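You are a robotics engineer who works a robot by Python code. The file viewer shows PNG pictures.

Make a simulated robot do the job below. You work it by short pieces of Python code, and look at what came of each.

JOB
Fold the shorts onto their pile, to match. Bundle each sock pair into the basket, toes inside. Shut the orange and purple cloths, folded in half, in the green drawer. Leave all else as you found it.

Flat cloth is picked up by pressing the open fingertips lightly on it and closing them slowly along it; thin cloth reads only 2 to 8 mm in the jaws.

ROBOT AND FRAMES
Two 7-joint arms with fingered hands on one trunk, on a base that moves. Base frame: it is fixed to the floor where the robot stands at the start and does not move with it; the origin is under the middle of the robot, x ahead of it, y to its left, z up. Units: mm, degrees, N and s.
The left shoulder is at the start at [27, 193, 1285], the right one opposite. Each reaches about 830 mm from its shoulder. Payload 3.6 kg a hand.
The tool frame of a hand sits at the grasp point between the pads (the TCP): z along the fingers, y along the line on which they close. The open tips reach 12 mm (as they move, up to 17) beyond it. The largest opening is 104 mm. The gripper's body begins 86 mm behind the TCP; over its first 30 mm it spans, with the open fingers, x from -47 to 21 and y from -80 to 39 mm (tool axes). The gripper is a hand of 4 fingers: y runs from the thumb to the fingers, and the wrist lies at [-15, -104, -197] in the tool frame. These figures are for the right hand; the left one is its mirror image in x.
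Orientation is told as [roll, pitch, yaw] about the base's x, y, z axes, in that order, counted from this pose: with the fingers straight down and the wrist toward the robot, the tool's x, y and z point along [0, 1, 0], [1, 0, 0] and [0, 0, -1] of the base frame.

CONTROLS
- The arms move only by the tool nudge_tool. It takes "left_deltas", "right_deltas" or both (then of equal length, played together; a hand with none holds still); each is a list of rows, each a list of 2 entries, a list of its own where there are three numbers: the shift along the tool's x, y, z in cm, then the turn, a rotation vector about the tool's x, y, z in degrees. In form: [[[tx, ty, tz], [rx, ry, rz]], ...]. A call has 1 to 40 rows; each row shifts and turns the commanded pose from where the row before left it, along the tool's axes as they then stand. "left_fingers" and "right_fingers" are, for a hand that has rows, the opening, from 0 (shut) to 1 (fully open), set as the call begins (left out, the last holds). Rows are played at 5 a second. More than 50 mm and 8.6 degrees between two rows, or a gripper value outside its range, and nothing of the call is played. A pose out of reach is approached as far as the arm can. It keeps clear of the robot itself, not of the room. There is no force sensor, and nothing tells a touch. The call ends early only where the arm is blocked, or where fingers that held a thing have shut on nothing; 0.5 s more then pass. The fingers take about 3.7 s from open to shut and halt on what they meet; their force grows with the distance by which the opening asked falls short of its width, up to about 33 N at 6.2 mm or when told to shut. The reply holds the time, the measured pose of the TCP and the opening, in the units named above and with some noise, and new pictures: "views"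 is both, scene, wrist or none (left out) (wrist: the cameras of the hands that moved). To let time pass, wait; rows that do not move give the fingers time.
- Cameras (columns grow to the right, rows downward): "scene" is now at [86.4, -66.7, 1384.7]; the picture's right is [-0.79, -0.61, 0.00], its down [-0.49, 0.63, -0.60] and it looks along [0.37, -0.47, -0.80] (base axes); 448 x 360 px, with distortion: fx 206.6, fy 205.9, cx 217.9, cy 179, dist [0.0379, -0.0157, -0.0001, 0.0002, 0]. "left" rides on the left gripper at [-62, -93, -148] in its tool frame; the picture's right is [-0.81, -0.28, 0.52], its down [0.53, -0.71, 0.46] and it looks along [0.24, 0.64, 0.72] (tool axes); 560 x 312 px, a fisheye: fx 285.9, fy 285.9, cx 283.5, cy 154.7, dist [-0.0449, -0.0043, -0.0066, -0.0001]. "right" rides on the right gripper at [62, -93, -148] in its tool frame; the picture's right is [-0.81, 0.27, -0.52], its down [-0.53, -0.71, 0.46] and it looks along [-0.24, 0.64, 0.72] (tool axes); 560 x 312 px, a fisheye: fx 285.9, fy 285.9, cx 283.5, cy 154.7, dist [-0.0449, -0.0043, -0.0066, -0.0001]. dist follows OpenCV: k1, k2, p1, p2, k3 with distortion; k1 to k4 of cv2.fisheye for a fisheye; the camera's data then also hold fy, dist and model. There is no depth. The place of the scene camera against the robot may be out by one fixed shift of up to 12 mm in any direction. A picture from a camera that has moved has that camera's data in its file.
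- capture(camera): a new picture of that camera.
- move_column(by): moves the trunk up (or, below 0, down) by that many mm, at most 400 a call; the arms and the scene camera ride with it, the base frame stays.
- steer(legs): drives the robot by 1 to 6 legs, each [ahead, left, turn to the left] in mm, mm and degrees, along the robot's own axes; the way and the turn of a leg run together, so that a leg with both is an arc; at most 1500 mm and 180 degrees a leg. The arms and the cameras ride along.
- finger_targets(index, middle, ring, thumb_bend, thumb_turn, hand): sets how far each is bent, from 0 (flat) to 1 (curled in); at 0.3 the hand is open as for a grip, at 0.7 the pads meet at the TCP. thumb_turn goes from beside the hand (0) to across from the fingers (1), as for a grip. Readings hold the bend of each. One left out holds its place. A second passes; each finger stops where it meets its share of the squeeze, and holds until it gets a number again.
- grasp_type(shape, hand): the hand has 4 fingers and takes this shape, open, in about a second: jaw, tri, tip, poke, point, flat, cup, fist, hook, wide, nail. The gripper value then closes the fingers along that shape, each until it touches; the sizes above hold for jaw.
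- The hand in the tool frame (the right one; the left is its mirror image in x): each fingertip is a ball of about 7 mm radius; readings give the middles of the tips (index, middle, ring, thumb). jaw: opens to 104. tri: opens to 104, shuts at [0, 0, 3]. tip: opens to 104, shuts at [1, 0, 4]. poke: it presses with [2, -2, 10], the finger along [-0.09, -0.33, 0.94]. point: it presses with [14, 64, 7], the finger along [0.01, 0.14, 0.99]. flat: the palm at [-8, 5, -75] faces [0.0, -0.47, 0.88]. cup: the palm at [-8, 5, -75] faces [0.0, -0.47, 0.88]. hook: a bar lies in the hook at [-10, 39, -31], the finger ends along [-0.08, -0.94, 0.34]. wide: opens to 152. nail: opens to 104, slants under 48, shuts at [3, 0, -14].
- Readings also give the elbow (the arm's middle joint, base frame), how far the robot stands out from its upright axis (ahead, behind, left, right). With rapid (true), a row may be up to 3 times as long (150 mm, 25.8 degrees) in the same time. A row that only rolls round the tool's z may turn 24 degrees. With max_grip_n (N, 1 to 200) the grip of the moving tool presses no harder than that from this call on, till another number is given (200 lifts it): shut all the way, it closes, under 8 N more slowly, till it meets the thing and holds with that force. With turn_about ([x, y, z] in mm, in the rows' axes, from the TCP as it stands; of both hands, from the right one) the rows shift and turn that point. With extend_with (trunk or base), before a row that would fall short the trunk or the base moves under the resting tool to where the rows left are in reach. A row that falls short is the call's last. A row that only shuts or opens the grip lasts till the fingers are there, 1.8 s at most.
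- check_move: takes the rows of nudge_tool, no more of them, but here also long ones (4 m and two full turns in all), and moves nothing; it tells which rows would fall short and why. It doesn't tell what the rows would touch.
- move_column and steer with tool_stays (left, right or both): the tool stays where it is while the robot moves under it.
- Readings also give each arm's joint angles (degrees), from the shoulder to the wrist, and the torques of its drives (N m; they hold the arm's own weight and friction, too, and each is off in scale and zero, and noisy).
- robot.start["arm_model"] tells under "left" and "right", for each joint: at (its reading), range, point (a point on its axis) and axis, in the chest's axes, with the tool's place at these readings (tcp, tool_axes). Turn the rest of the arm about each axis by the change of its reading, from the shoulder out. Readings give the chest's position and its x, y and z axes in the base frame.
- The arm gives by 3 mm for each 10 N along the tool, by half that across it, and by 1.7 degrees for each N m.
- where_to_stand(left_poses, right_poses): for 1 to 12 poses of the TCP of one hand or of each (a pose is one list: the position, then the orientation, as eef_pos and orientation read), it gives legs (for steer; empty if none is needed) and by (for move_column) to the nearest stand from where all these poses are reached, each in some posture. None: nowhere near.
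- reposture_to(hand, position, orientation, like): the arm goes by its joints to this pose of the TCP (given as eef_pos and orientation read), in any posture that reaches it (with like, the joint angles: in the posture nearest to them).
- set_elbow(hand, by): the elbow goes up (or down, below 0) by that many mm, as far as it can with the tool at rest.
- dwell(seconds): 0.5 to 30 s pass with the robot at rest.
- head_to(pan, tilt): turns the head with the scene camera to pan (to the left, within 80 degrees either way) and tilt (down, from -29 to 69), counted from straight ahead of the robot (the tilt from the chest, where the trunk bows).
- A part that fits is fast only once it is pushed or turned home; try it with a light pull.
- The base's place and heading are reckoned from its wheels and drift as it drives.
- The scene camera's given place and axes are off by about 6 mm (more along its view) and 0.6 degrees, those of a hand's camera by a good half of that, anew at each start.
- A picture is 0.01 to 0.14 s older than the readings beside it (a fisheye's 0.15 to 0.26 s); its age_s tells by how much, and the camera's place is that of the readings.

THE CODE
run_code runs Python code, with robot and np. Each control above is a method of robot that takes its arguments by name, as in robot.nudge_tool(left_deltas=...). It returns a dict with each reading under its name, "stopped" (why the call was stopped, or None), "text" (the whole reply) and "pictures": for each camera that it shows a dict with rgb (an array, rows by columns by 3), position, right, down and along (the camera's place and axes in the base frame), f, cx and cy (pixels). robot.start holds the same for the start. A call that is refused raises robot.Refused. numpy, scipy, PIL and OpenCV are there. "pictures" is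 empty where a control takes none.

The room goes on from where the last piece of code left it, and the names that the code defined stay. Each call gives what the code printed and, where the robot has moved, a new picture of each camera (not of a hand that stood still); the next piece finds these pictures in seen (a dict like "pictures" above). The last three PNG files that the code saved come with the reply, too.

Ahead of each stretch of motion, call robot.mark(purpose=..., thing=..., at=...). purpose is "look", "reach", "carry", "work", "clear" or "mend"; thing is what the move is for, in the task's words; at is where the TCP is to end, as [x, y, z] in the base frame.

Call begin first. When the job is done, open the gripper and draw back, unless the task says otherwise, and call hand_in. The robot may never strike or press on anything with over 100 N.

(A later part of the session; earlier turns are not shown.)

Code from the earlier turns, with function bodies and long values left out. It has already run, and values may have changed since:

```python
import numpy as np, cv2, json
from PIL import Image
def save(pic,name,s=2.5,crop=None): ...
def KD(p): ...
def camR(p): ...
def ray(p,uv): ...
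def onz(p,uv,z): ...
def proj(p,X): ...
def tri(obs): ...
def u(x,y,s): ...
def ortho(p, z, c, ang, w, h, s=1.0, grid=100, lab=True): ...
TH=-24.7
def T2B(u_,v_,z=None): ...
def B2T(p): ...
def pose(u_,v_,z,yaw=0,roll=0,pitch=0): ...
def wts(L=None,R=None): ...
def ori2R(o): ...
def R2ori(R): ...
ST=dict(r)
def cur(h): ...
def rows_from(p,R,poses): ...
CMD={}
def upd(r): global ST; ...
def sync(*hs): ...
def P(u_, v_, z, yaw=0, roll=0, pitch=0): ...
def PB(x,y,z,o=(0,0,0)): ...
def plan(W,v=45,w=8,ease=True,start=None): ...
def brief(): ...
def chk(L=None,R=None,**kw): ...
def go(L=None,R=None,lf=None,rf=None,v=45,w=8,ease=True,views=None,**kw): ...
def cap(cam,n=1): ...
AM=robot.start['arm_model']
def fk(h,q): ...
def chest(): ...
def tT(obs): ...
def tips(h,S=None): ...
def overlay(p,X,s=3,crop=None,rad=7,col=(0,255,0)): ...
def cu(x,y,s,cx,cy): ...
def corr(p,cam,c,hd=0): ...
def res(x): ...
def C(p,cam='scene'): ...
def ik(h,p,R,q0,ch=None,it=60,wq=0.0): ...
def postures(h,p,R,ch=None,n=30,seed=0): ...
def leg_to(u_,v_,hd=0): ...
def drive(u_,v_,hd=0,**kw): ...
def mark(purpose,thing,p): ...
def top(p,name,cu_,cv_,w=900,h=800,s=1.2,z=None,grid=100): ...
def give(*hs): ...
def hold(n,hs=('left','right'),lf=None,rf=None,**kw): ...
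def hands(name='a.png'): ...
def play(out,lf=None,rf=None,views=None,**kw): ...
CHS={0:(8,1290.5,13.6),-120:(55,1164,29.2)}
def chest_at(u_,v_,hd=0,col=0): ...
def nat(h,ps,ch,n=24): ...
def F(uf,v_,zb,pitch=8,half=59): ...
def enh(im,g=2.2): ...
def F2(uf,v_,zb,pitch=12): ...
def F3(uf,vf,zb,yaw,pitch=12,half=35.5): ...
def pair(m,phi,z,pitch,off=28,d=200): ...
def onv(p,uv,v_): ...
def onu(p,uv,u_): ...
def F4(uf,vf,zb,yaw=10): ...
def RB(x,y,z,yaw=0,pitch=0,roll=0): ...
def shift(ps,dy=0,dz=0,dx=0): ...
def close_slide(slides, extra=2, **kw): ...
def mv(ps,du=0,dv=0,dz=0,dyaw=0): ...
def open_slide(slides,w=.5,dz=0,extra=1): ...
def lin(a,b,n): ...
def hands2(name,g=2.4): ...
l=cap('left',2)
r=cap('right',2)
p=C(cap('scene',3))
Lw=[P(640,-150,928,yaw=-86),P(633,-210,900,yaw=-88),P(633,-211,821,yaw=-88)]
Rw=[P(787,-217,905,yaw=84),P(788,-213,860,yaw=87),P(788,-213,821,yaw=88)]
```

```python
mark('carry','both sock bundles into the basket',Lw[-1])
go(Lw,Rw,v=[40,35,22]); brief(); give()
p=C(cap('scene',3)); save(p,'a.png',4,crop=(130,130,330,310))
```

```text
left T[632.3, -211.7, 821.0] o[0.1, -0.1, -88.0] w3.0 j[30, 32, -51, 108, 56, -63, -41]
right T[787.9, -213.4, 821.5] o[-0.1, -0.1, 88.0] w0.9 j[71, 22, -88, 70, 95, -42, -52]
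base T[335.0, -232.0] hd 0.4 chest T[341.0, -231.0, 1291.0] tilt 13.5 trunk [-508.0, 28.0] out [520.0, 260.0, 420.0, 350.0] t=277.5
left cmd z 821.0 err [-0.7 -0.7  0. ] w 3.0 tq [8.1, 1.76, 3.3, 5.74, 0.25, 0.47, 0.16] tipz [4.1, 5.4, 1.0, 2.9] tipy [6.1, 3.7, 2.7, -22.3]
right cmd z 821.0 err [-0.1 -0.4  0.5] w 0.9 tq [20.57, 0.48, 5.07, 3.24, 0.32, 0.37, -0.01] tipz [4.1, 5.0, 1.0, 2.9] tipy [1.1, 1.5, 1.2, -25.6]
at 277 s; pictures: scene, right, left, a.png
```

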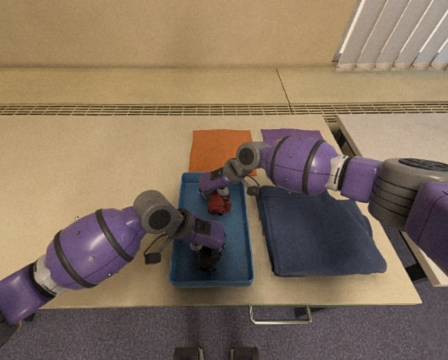

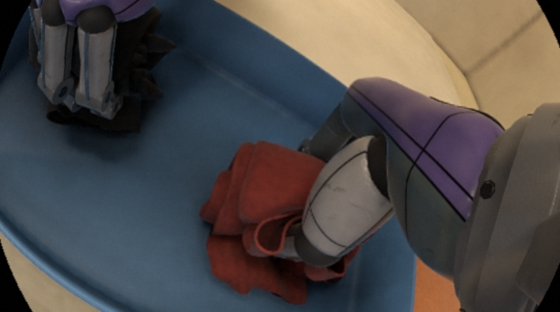

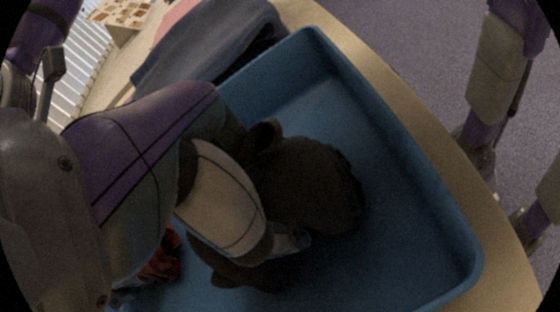

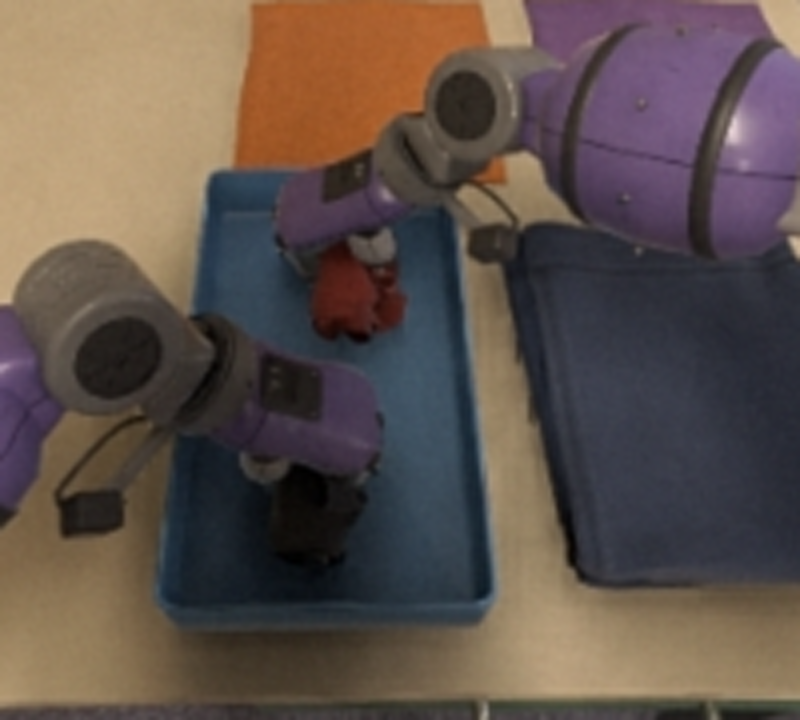

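```python
mark('clear','both sock bundles',mv(CMD['left'],dz=-3))
out={h:[mv(CMD[h],dz=-min(3,1.0*(i+1))) for i in range(15)] for h in ('left','right')}
play(out,.85,.85); brief(); give()
p=C(cap('scene',3)); save(p,'a.png',4,crop=(130,130,330,310))
```

```text
left T[632.3, -211.7, 818.6] o[0.1, -0.1, -87.9] w88.2 j[29, 32, -51, 108, 56, -63, -41]
right T[788.0, -213.5, 818.0] o[-0.1, -0.1, 87.9] w88.9 j[70, 22, -88, 70, 95, -42, -53]
base T[335.0, -232.0] hd 0.4 chest T[341.0, -231.0, 1291.0] tilt 13.5 trunk [-508.0, 28.0] out [520.0, 260.0, 420.0, 350.0] t=280.5
left cmd z 818.0 err [-0.7 -0.7  0.6] w 88.2 tq [8.31, 2.11, 3.66, 6.03, 0.37, 0.48, 0.17] tipz [3.6, 4.1, -0.4, 3.9] tipy [52.0, 51.3, 52.7, -51.8]
right cmd z 818.0 err [ 0.  -0.5  0. ] w 88.9 tq [21.45, 0.44, 5.5, 3.18, 0.54, 0.4, -0.06] tipz [4.4, 3.9, -0.2, 2.3] tipy [51.4, 51.4, 51.7, -52.0]
at 281 s; pictures: scene, right, left, a.png
```

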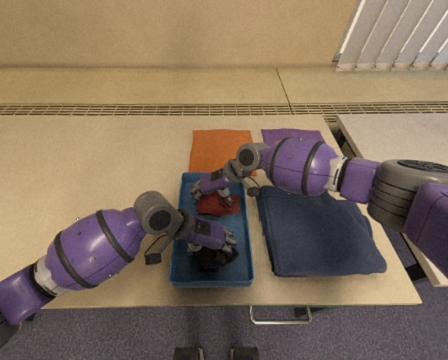

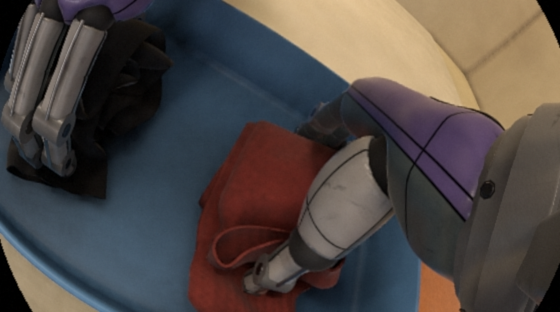

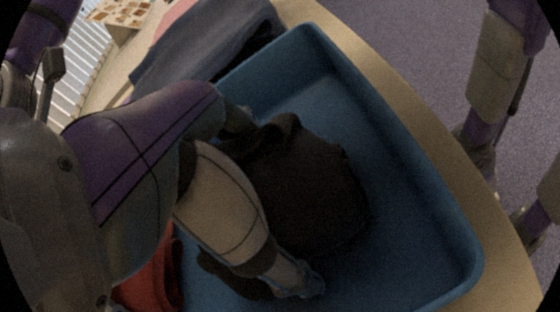

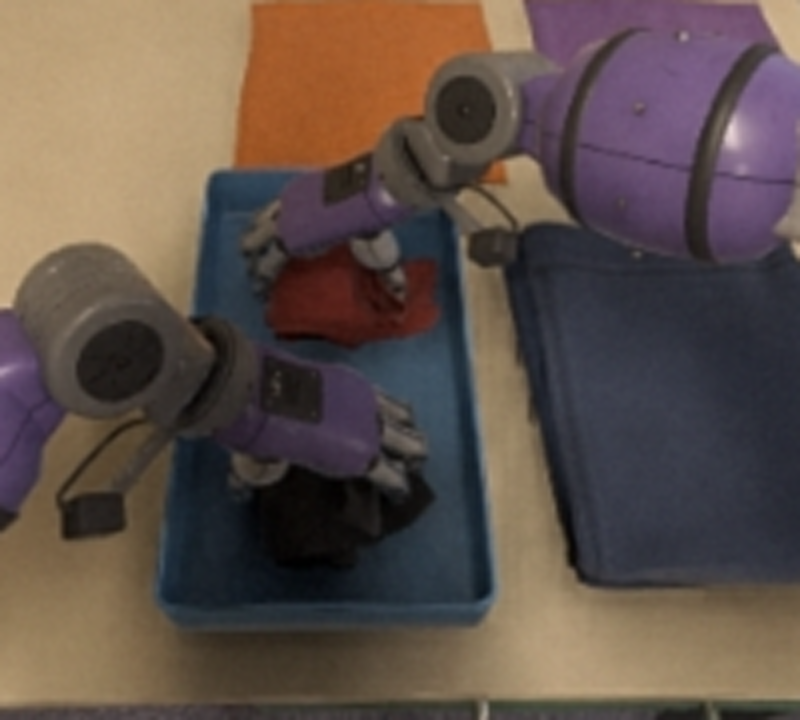

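```python
Lw=[mv(CMD['left'],dz=45),P(633,-195,915,yaw=-86),P(640,10,950,yaw=-55)]
Rw=[mv(CMD['right'],dz=45),P(780,-225,920,yaw=85),P(660,-440,975,yaw=45)]
if chk(Lw,Rw,v=[20,35,45]):
    mark('clear','both sock bundles',Lw[-1])
    go(Lw,Rw,v=[20,35,45]); brief()
    p=C(cap('scene',6)); save(p,'a.png',6,crop=(150,160,280,300)); Image.fromarray(enh(ortho(p,815,T2B(710,-212),TH,260,380,2.6,0),.55)).save('b.png')
```

```text
14 rows: every row is in reach
left T[639.8, 9.3, 950.3] o[0.1, -0.2, -55.1] w88.2 j[-4, 79, -7, 130, 77, -42, -20]
right T[659.7, -439.7, 975.0] o[-0.1, -0.2, 45.2] w88.9 j[73, 85, -86, 136, 59, -37, 14]
base T[335.0, -232.0] hd 0.4 chest T[342.0, -231.0, 1291.0] tilt 13.6 trunk [-508.0, 28.0] out [400.0, 260.0, 570.0, 570.0] t=283.8
at 284 s; pictures: scene, right, left, a.png, b.png
```

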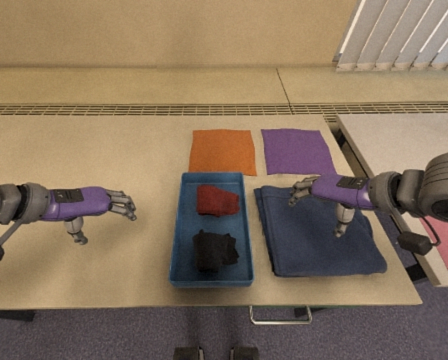

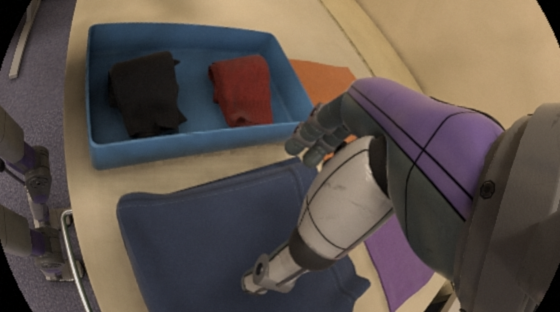

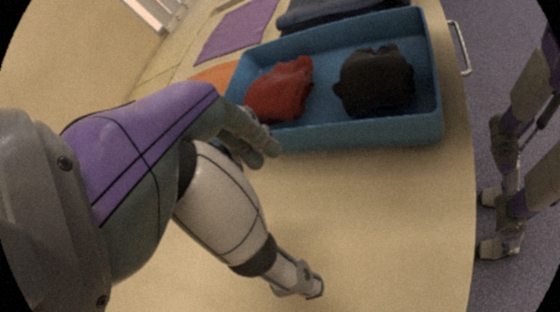

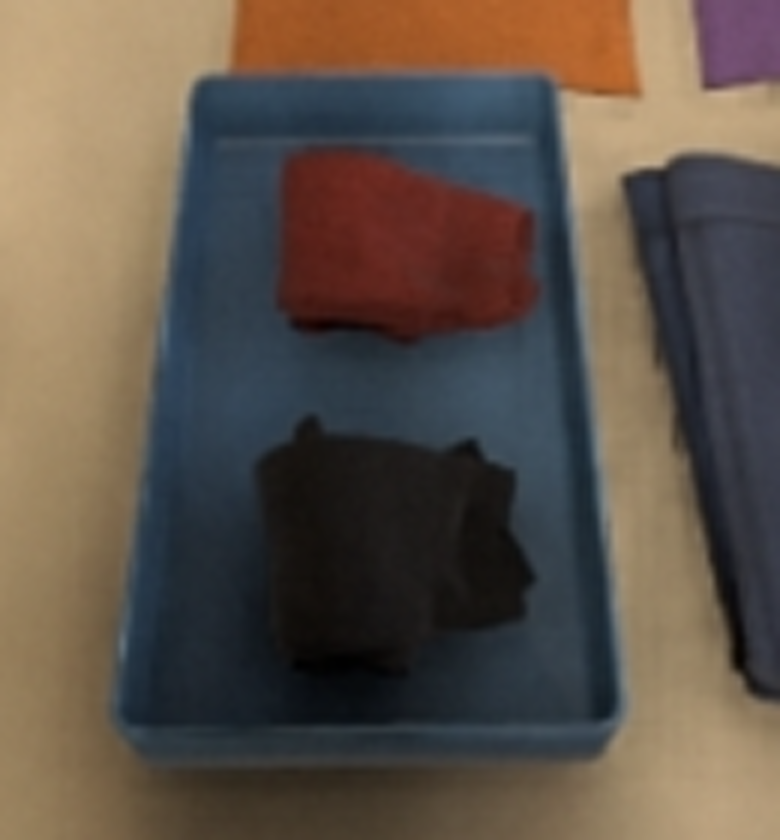

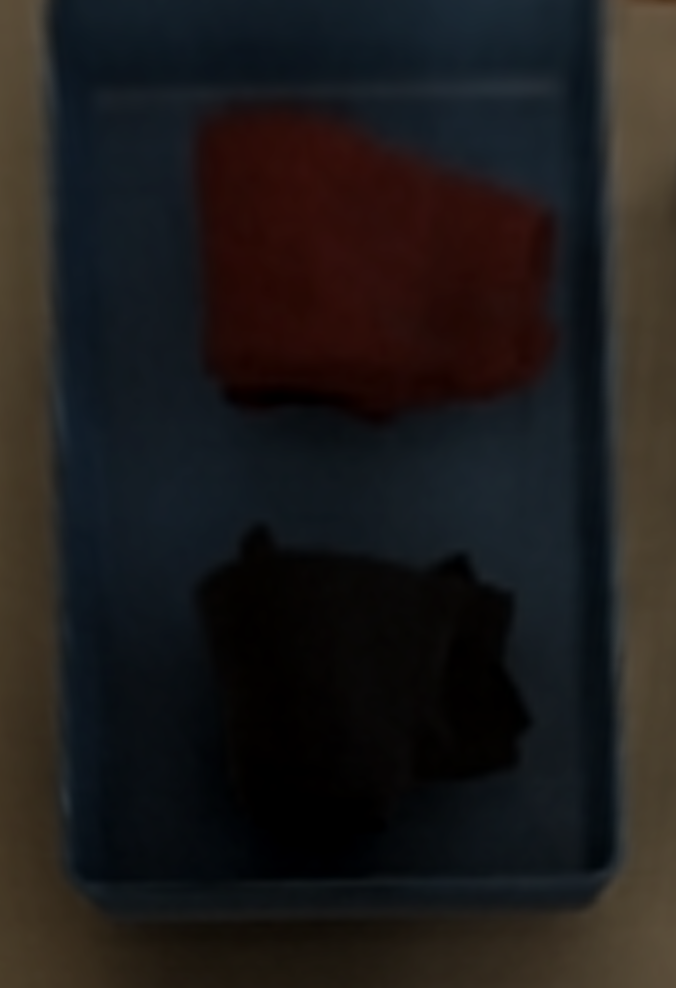

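```python
l=C(cap('left',10),'left'); r=C(cap('right',10),'right'); p=C(cap('scene',10))
PL0,PR0,PS0=l,r,p
def gam(im,g=.55): return (255*(im/255.)**g).astype(np.uint8)
save(gam(r['rgb']),'a.png',5,crop=(85,20,305,160))
save(gam(l['rgb']),'b.png',5,crop=(225,15,445,150))
save(gam(p['rgb']),'c.png',10,crop=(170,175,260,285))
```

```text
at 284 s; pictures: a.png, b.png, c.png
```

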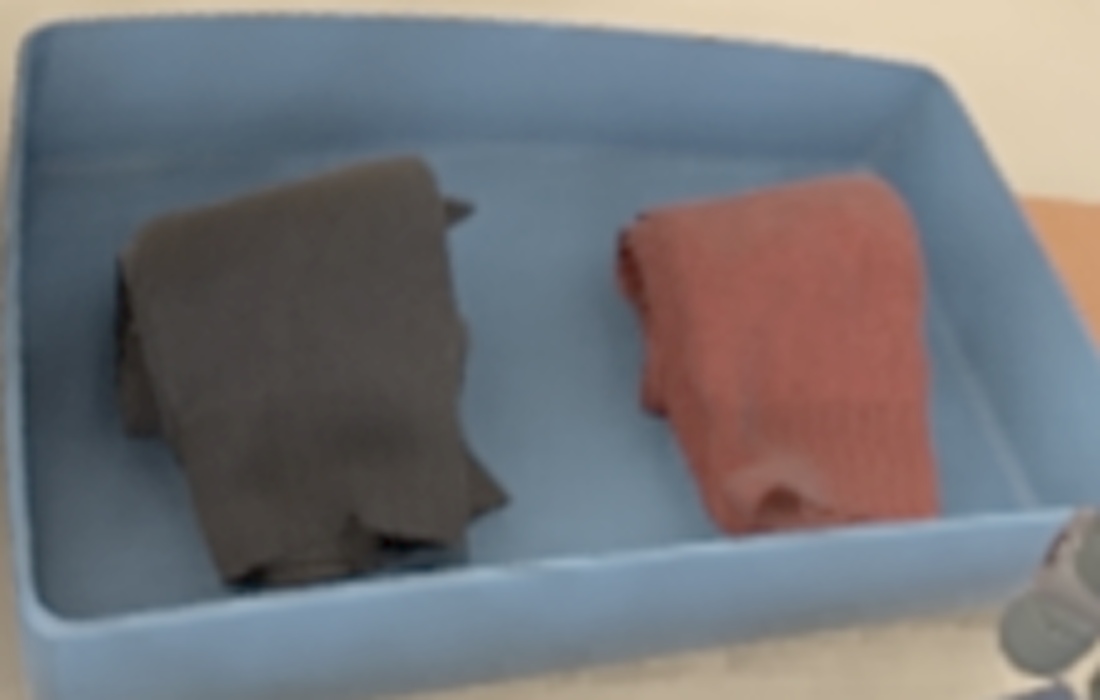

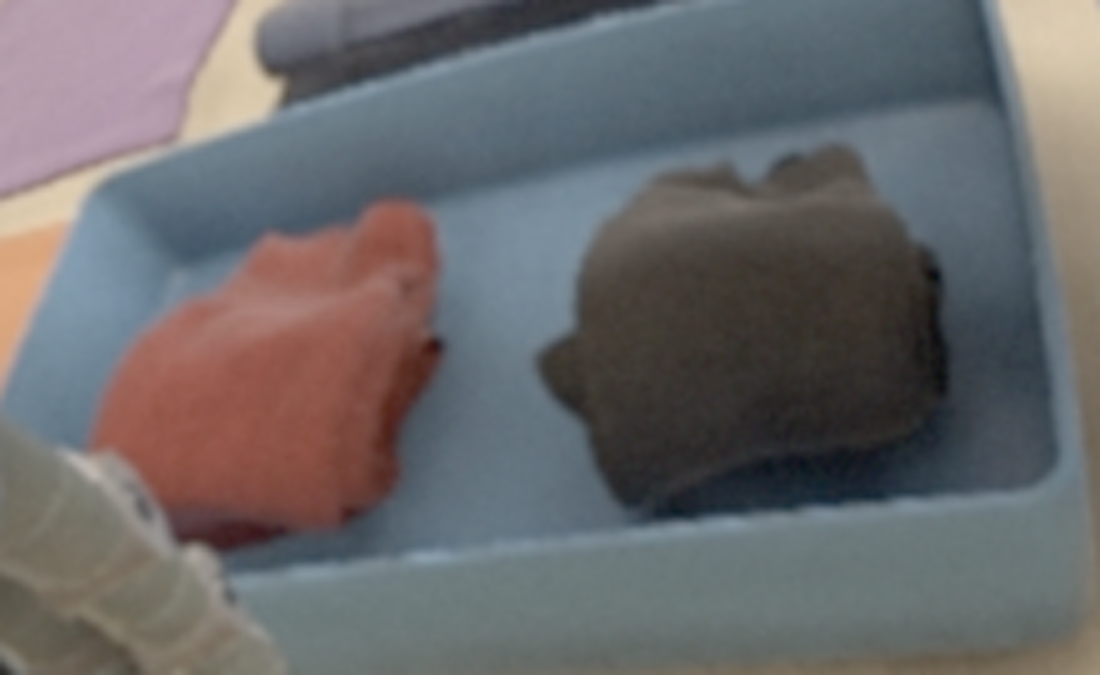

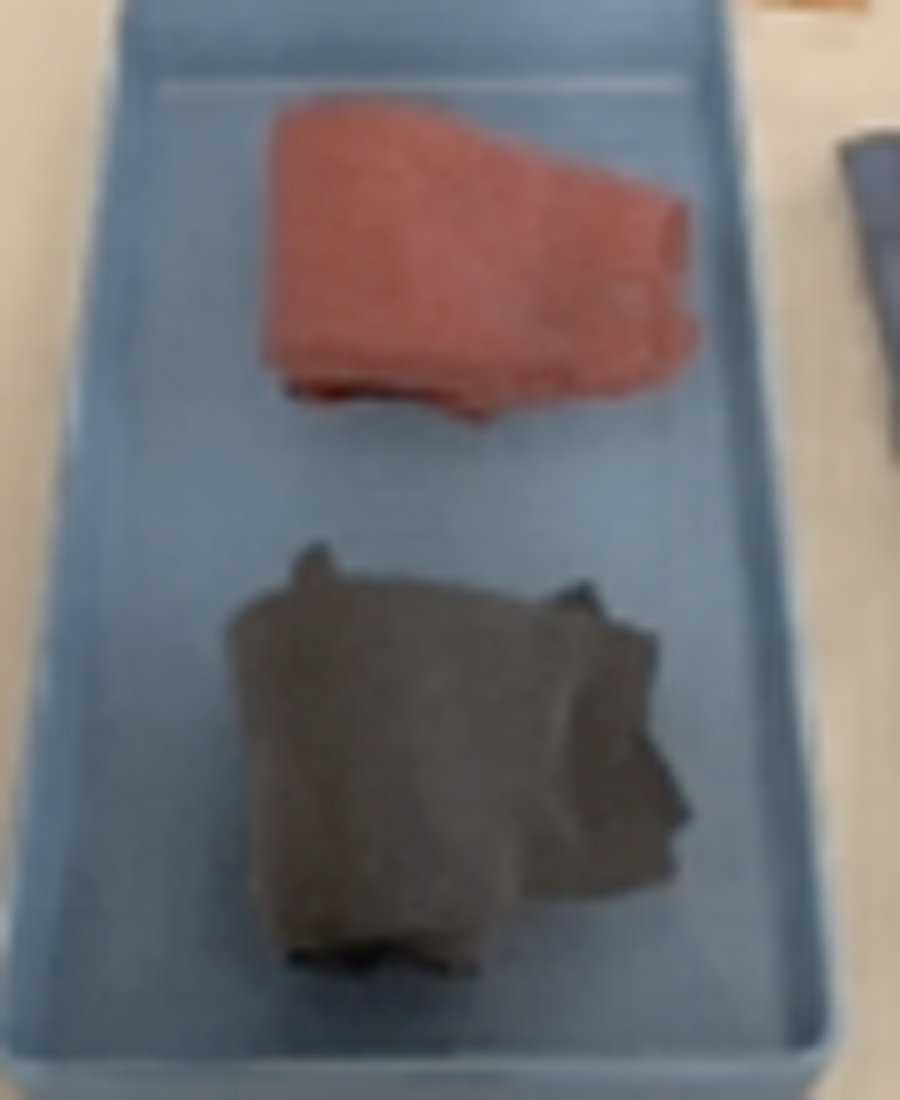

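```python
save(gam(PS0['rgb'],.8),'a.png',10,crop=(235,295,335,335))
save(gam(PR0['rgb'],.8),'b.png',7,crop=(0,170,130,312))
save(gam(PL0['rgb'],.8),'c.png',7,crop=(410,0,560,140))
```

```text
at 284 s; pictures: a.png, b.png, c.png
```

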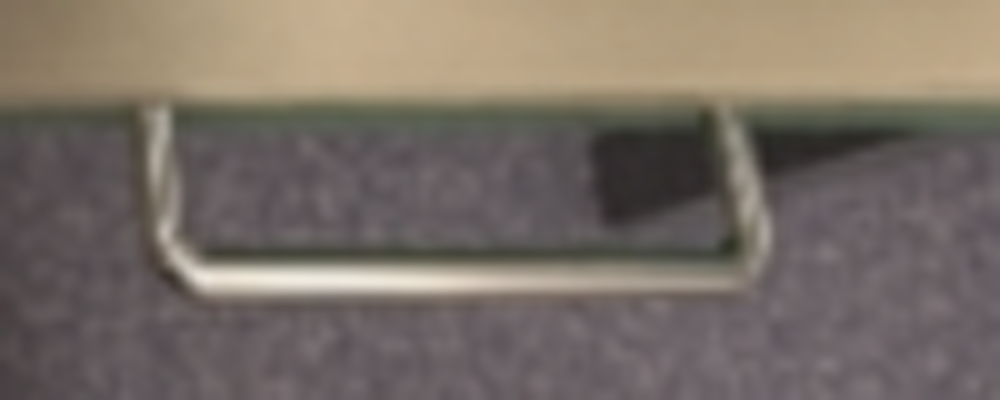

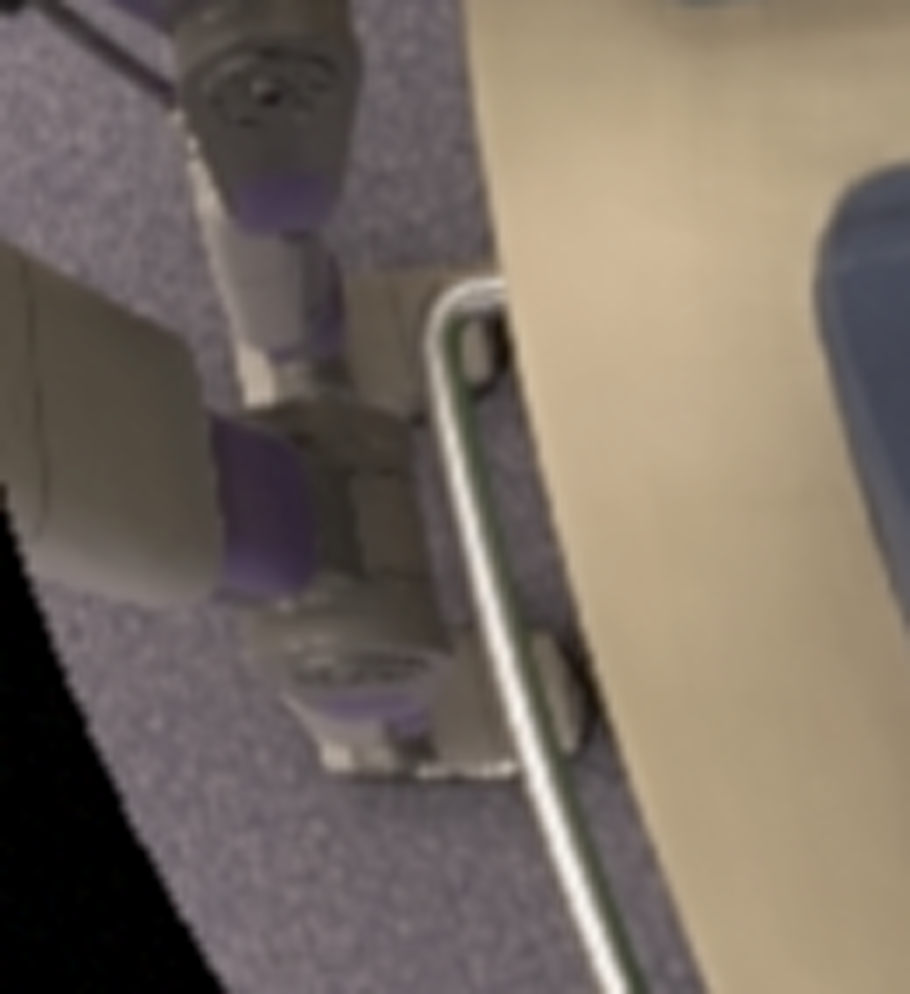

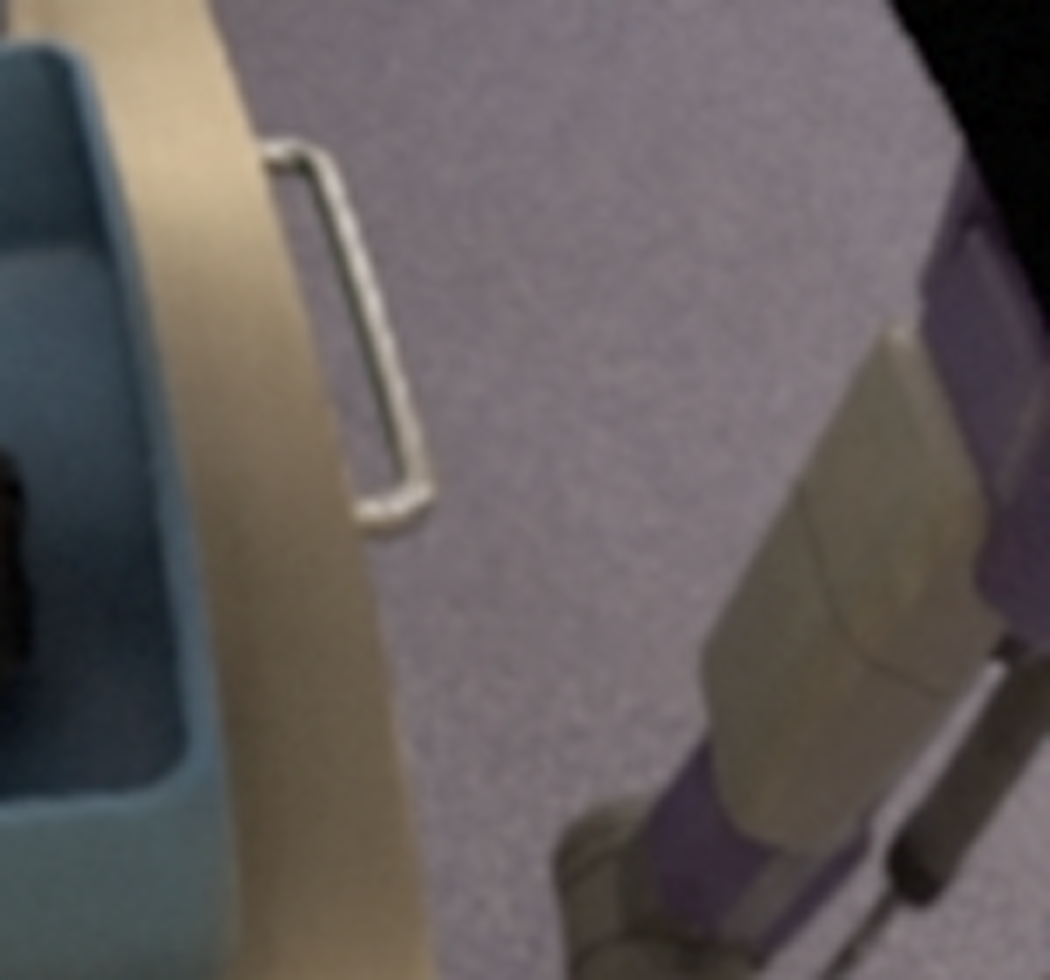

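```python
def uu(x,y,s,o): a=u(x,y,s); return (a[0]+o[0],a[1]+o[1])
# left corner of the bar
print(tT([(PS0,uu(180,265,10,(235,295))),(PL0,uu(420,490,7,(410,0))),(PR0,uu(452,308,7,(0,170)))]))
print(tT([(PS0,uu(750,260,10,(235,295))),(PL0,uu(313,160,7,(410,0)))]))
# table's front edge
for x in (30,130,230,330,415):
    col=PS0['rgb'][290:325,x].astype(float); g=col[:,0]-col[:,2]; 
    i=np.argmin(np.diff(g)); print(x,290+i+.5,B2T(onz(PS0,(x,290+i+.5),800)).round(1))
top(PS0,'a.png',1035,-390,700,400,1.6,z=802,grid=50)
Image.fromarray(ortho(PR0,802,T2B(1035,-390),TH,700,400,1.6,50)).save('b.png')
Image.fromarray(ortho(PL0,802,T2B(1035,-390),TH,700,400,1.6,50)).save('c.png')
```

```text
([489.3, -329.1, 697.4], [3.4, 1.8, 2.1])
([493.8, -480.3, 696.2], [1.5, 1.5])
30 309.5 [[500.6 207.9 800. ]]
130 306.5 [[507.6 -23.4 800. ]]
230 305.5 [[ 511.3 -260.7  800. ]]
330 304.5 [[ 517.6 -499.2  800. ]]
415 304.5 [[ 521.2 -700.8  800. ]]
at 284 s; pictures: a.png, b.png, c.png
```

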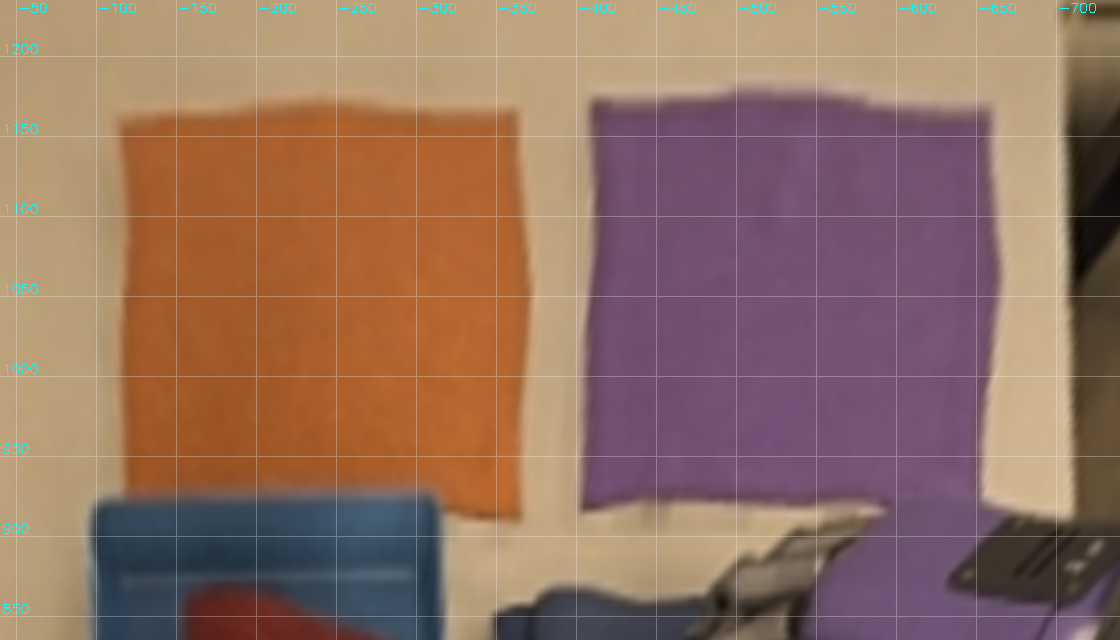

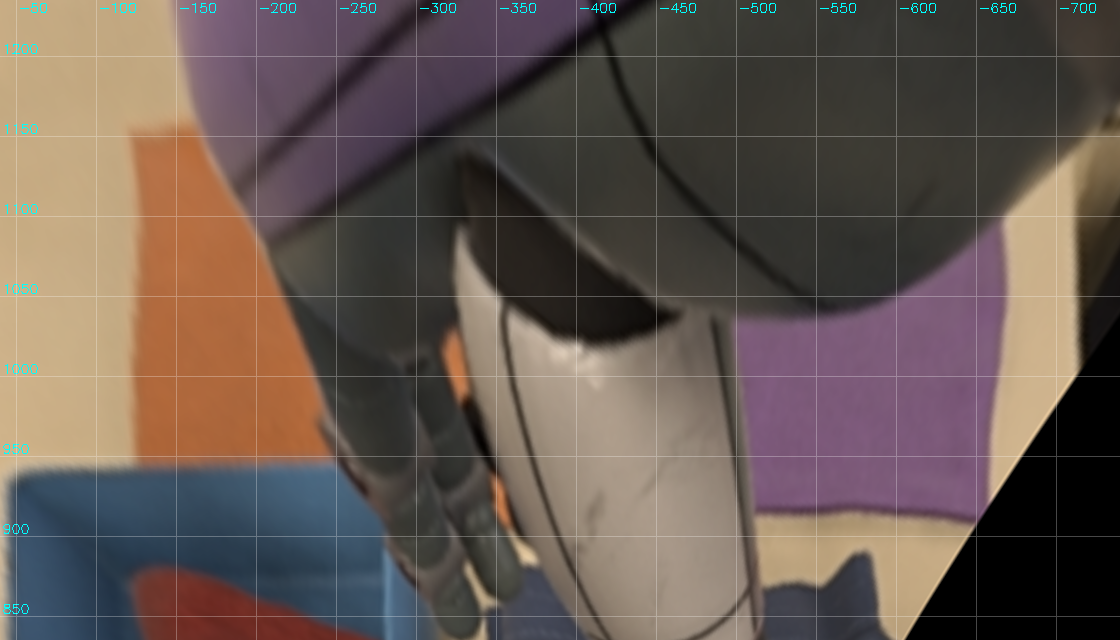

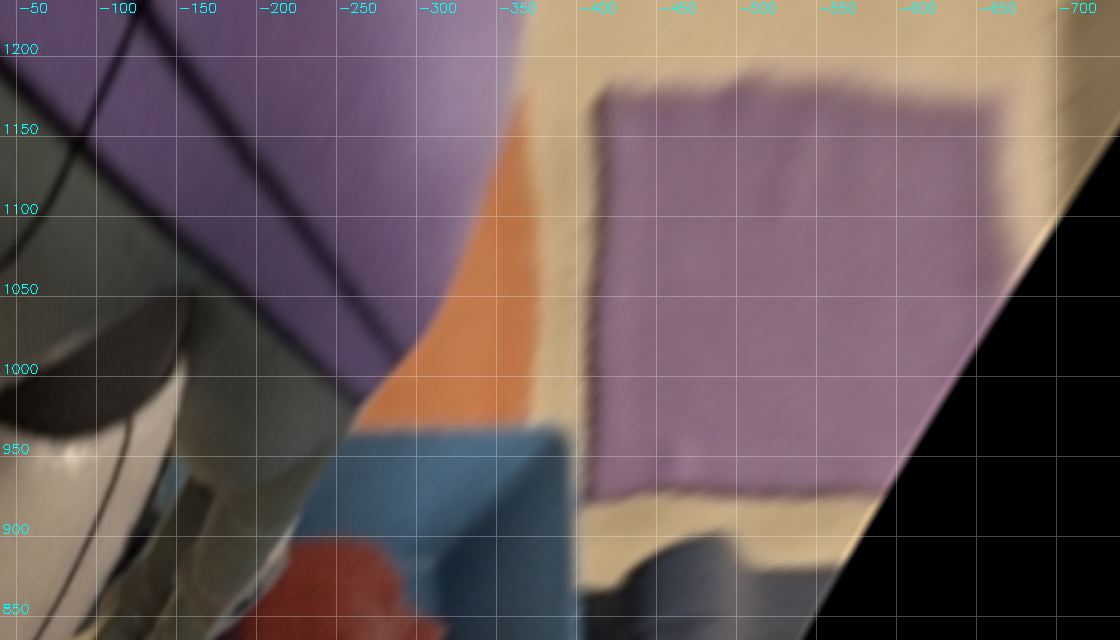

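```python
def tst(h,ps,ch):
    S=nat(h,ps,ch,n=14); return S[0] if S else None
for (bu,bv,hd) in [(430,50,0),(420,50,-10),(410,50,-20),(430,20,0),(420,20,-10)]:
    ch=chest_at(bu,bv,hd,-120)
    print((bu,bv,hd)); print('  L',tst('left',P(1039,-150,812),ch)); print('  R',tst('right',P(1039,-333,812),ch))
for (bu,bv,hd) in [(430,-850,0),(420,-850,10),(420,-850,20),(430,-820,10)]:
    ch=chest_at(bu,bv,hd,-120)
    print((bu,bv,hd)); print('  L',tst('left',P(1045,-440,812),ch)); print('  R',tst('right',P(1045,-625,812),ch))
def pl(ps): return [float(a) for a in ps[0]]+[float(a) for a in R2ori(ps[1])]
for x in (700,760,800,850,900):
    r=robot.where_to_stand(left_poses=[pl(RB(x,92,812))],right_poses=[pl(RB(x,-92,812))]); print(x,r['text'][:300])
print(AM['left']['range'])
```

```text
(430, 50, 0)
  L None
  R (65, [79, 59, -57, 79, 59, -49, 21], [652, -397, 1049])
(420, 50, -10)
  L (7, [80, -16, -40, 52, -7, -77, 53], [747, 85, 986])
  R (64, [89, 41, -63, 66, 59, -50, 14], [647, -374, 1039])
(410, 50, -20)
  L (29, [86, 6, -58, 65, 14, -82, 67], [799, 121, 994])
  R (43, [94, 20, -62, 46, 59, -50, 2], [648, -328, 1040])
(430, 20, 0)
  L None
  R (61, [81, 58, -61, 83, 55, -50, 28], [658, -424, 1051])
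(420, 20, -10)
  L (12, [77, -11, -40, 61, -5, -80, 50], [746, 81, 966])
  R (63, [88, 40, -63, 70, 54, -52, 19], [651, -397, 1033])
(430, -850, 0)
  L (66, [77, 57, -51, 73, 62, -49, 12], [654, -407, 1042])
  R None
(420, -850, 10)
  L (57, [90, 40, -62, 59, 64, -49, 6], [653, -429, 1043])
  R None
(420, -850, 20)
  L (40, [96, 21, -63, 42, 65, -48, -4], [657, -466, 1046])
  R (17, [79, -6, -38, 59, -5, -81, 55], [772, -872, 973])
(430, -820, 10)
  L (65, [89, 42, -63, 68, 58, -50, 15], [653, -394, 1038])
  R (9, [79, -14, -41, 55, -7, -78, 52], [756, -861, 979])
700 legs: [[75.0, 0.0, 0.0]]
by: -200.0
760 legs: [[150.0, 0.0, 0.0]]
by: -200.0
800 legs: [[150.0, 0.0, 0.0]]
by: -200.0
850 legs: [[150.0, 0.0, 0.0]]
by: -200.0
900 legs: None
by: None
[[-66.0, 170.0], [-23.0, 147.0], [-147.0, 147.0], [2.0, 144.0], [-164.0, 164.0], [-115.0, 115.0], [-172.0, 172.0]]
at 284 s; pictures: scene
```

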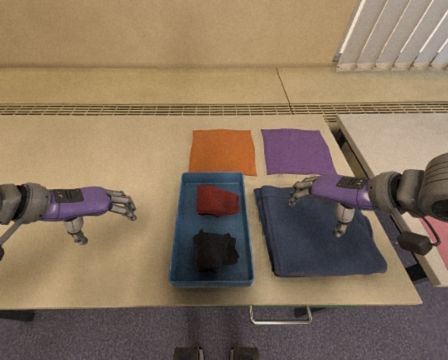

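```python
p0=robot.start['pictures']['scene']
save(p0,'a.png',2.4)
Image.fromarray(ortho(p0,0,T2B(300,-600),TH,1800,1400,.55,200)).save('b.png')
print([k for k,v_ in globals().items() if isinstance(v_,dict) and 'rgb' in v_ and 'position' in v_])
```

```text
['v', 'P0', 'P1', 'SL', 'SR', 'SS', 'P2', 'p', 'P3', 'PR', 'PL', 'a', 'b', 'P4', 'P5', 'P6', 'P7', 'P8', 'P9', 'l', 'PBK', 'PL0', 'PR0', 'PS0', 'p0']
at 284 s; pictures: a.png, b.png
```

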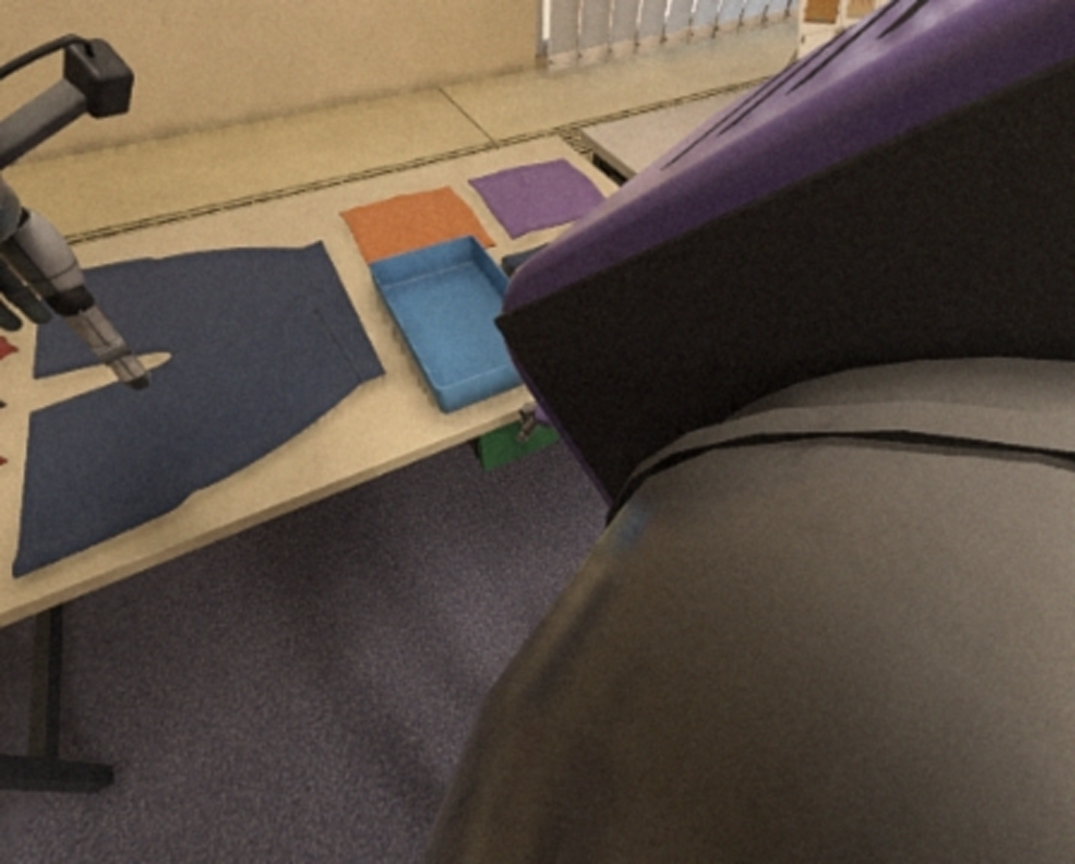

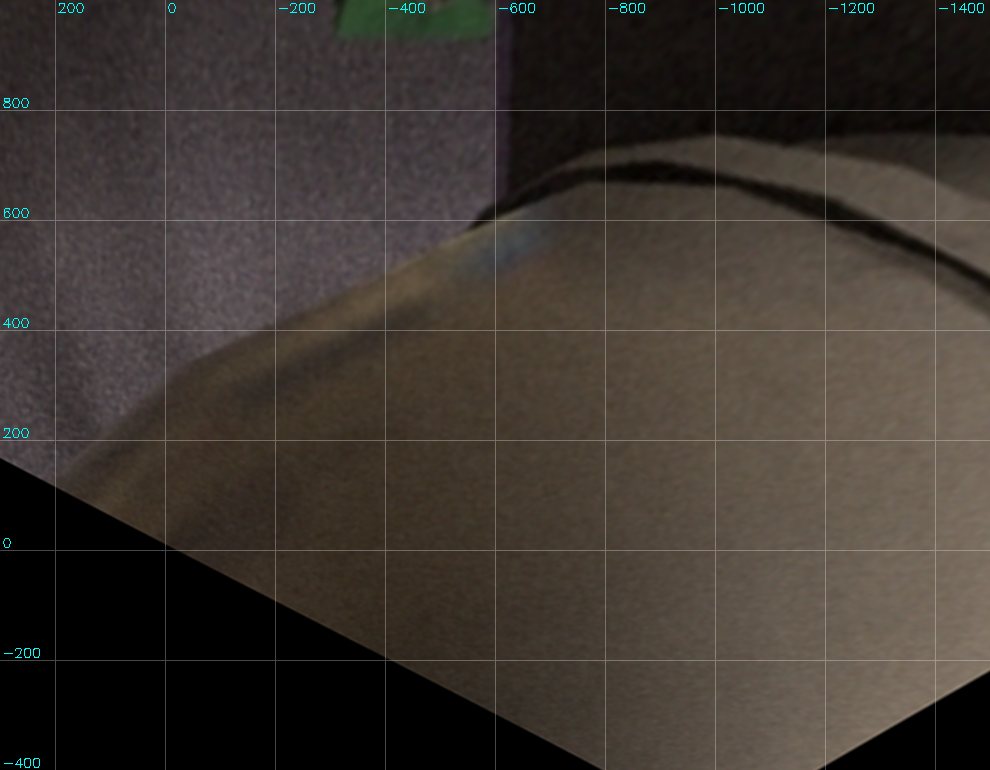

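```python
names=['P0','P1','P2','P3','P4','P5','P6','P7','P8','P9','SL','SR','SS','PR','PL']
ims=[]
for n_ in names:
    q=globals()[n_]; im=cv2.resize(q['rgb'],(448,int(448*q['rgb'].shape[0]/q['rgb'].shape[1]))); cv=np.zeros((360,448,3),np.uint8); cv[:im.shape[0]]=im
    cv2.putText(cv,n_,(5,20),0,.7,(255,255,0),2); ims.append(cv)
ims.append(np.zeros_like(ims[0]))
Image.fromarray(np.vstack([np.hstack(ims[i*4:i*4+4]) for i in range(4)])).save('a.png')
```

```text
at 284 s; pictures: a.png
```

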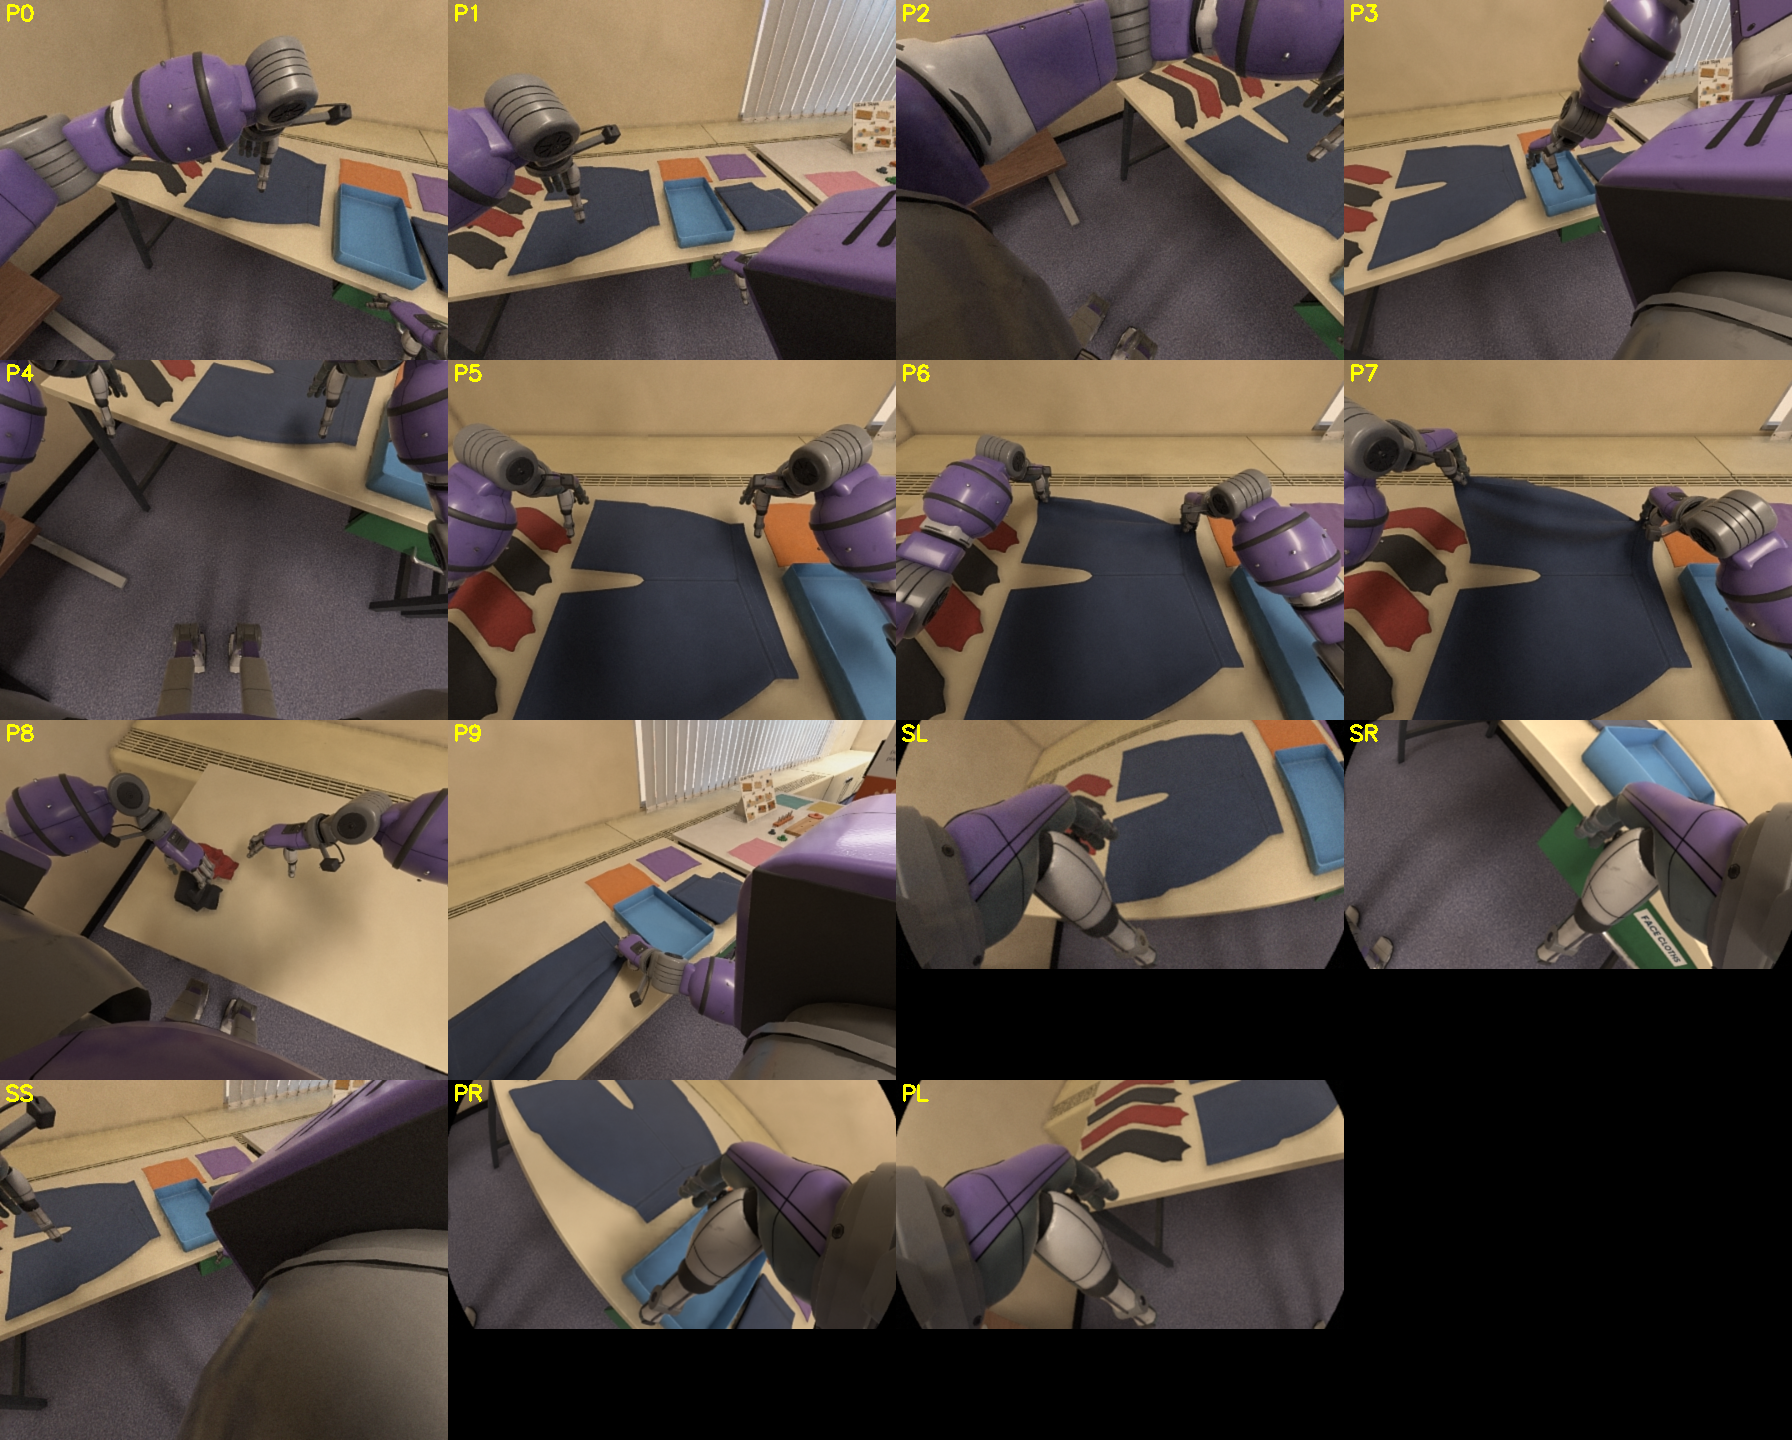

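```python
for col in (0,-120):
  for (bu,bv,hd) in [(40,-130,0),(80,-110,-10),(120,-90,-20)]:
    ch=chest_at(bu,bv,hd,col)
    for pt in (-45,-60):
        print(col,(bu,bv,hd),pt,[tst('right',P(uu_,-400,697,yaw=1.3,pitch=pt),ch) for uu_ in (490,190)])
print(onu(p0,u(484,471,2.4),525), onu(p0,u(477,437,2.4),525))
```

```text
0 (40, -130, 0) -45 [(15, [51, -8, 132, 48, 36, -81, -152], [241, -303, 1025]), (14, [-6, 40, -72, 64, -104, -83, 158], [-8, -501, 1040])]
0 (40, -130, 0) -60 [None, (14, [-2, -2, 62, 27, 123, -99, -158], [-6, -337, 981])]
0 (80, -110, -10) -45 [(19, [17, -4, 31, 47, 118, -47, -141], [118, -306, 975]), (10, [-3, 43, -73, 62, -112, -80, 162], [-22, -481, 1045])]
0 (80, -110, -10) -60 [None, (10, [2, 4, 70, 20, 105, -105, -158], [13, -343, 981])]
0 (120, -90, -20) -45 [(22, [17, -1, 21, 45, 119, -49, -140], [123, -299, 976]), (12, [5, -11, 84, 59, 79, -100, -135], [49, -239, 977])]
0 (120, -90, -20) -60 [None, None]
-120 (40, -130, 0) -45 [(40, [21, 53, -47, 99, -83, -47, 132], [104, -559, 948]), (26, [-7, 60, -68, 101, -105, -89, 141], [16, -578, 1002])]
-120 (40, -130, 0) -60 [(23, [24, 46, -52, 84, -104, -61, 149], [111, -532, 921]), (14, [-2, 51, -69, 85, -114, -101, 148], [7, -547, 962])]
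-120 (80, -110, -10) -45 [(39, [23, 50, -46, 99, -91, -38, 133], [74, -532, 936]), (27, [-5, 64, -68, 100, -110, -83, 145], [-8, -563, 1014])]
-120 (80, -110, -10) -60 [(19, [27, 44, -53, 84, -112, -56, 153], [89, -512, 914]), (18, [0, 54, -70, 84, -120, -97, 152], [-14, -530, 972])]
-120 (120, -90, -20) -45 [(32, [24, 47, -46, 98, -103, -29, 140], [50, -497, 925]), (21, [-2, 68, -68, 99, -117, -78, 151], [-33, -537, 1027])]
-120 (120, -90, -20) -60 [(14, [31, 43, -57, 83, -121, -52, 158], [75, -487, 911]), (14, [2, 58, -69, 82, -126, -93, 158], [-35, -506, 982])]
[[ 525. -168.  686.]] [[ 525. -163.  785.]]
at 284 s; pictures: none, as the robot has not moved
```

```python
mark('reach','green drawer',P(490,-402,697))
drive(45,-140,0)
upd(robot.move_column(by=-120)); sync(); brief()
upd(robot.head_to(pan=-22,tilt=30))
p=C(cap('scene',4)); PS1=p; save(p,'a.png',2.4)
r=C(cap('right',4),'right'); PR1=r; save(r,'b.png',2)
```

```text
stopped None
left T[350.6, 100.3, 950.4] o[0.1, -0.1, -55.6] w88.2 j[-4, 79, -7, 130, 77, -42, -20]
right T[367.2, -349.4, 975.2] o[-0.1, -0.1, 44.8] w88.9 j[73, 85, -86, 136, 60, -37, 14]
base T[41.0, -134.0] hd 0.4 chest T[50.0, -138.0, 1291.0] tilt 13.6 trunk [-508.0, 28.0] out [400.0, 260.0, 570.0, 570.0] t=286.2
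left T[350.7, 99.9, 830.7] o[0.0, 0.0, -55.6] w88.2 j[11, 107, -25, 138, 64, -13, 2]
right T[363.0, -350.0, 845.8] o[1.3, 1.4, 44.8] w88.9 j[45, 93, -47, 144, 55, -35, 19]
base T[40.0, -134.0] hd 0.4 chest T[99.0, -138.0, 1163.0] tilt 29.2 trunk [-388.0, 148.0] out [390.0, 260.0, 570.0, 570.0] t=288.2
at 290 s; pictures: scene, right, left, a.png, b.png
```

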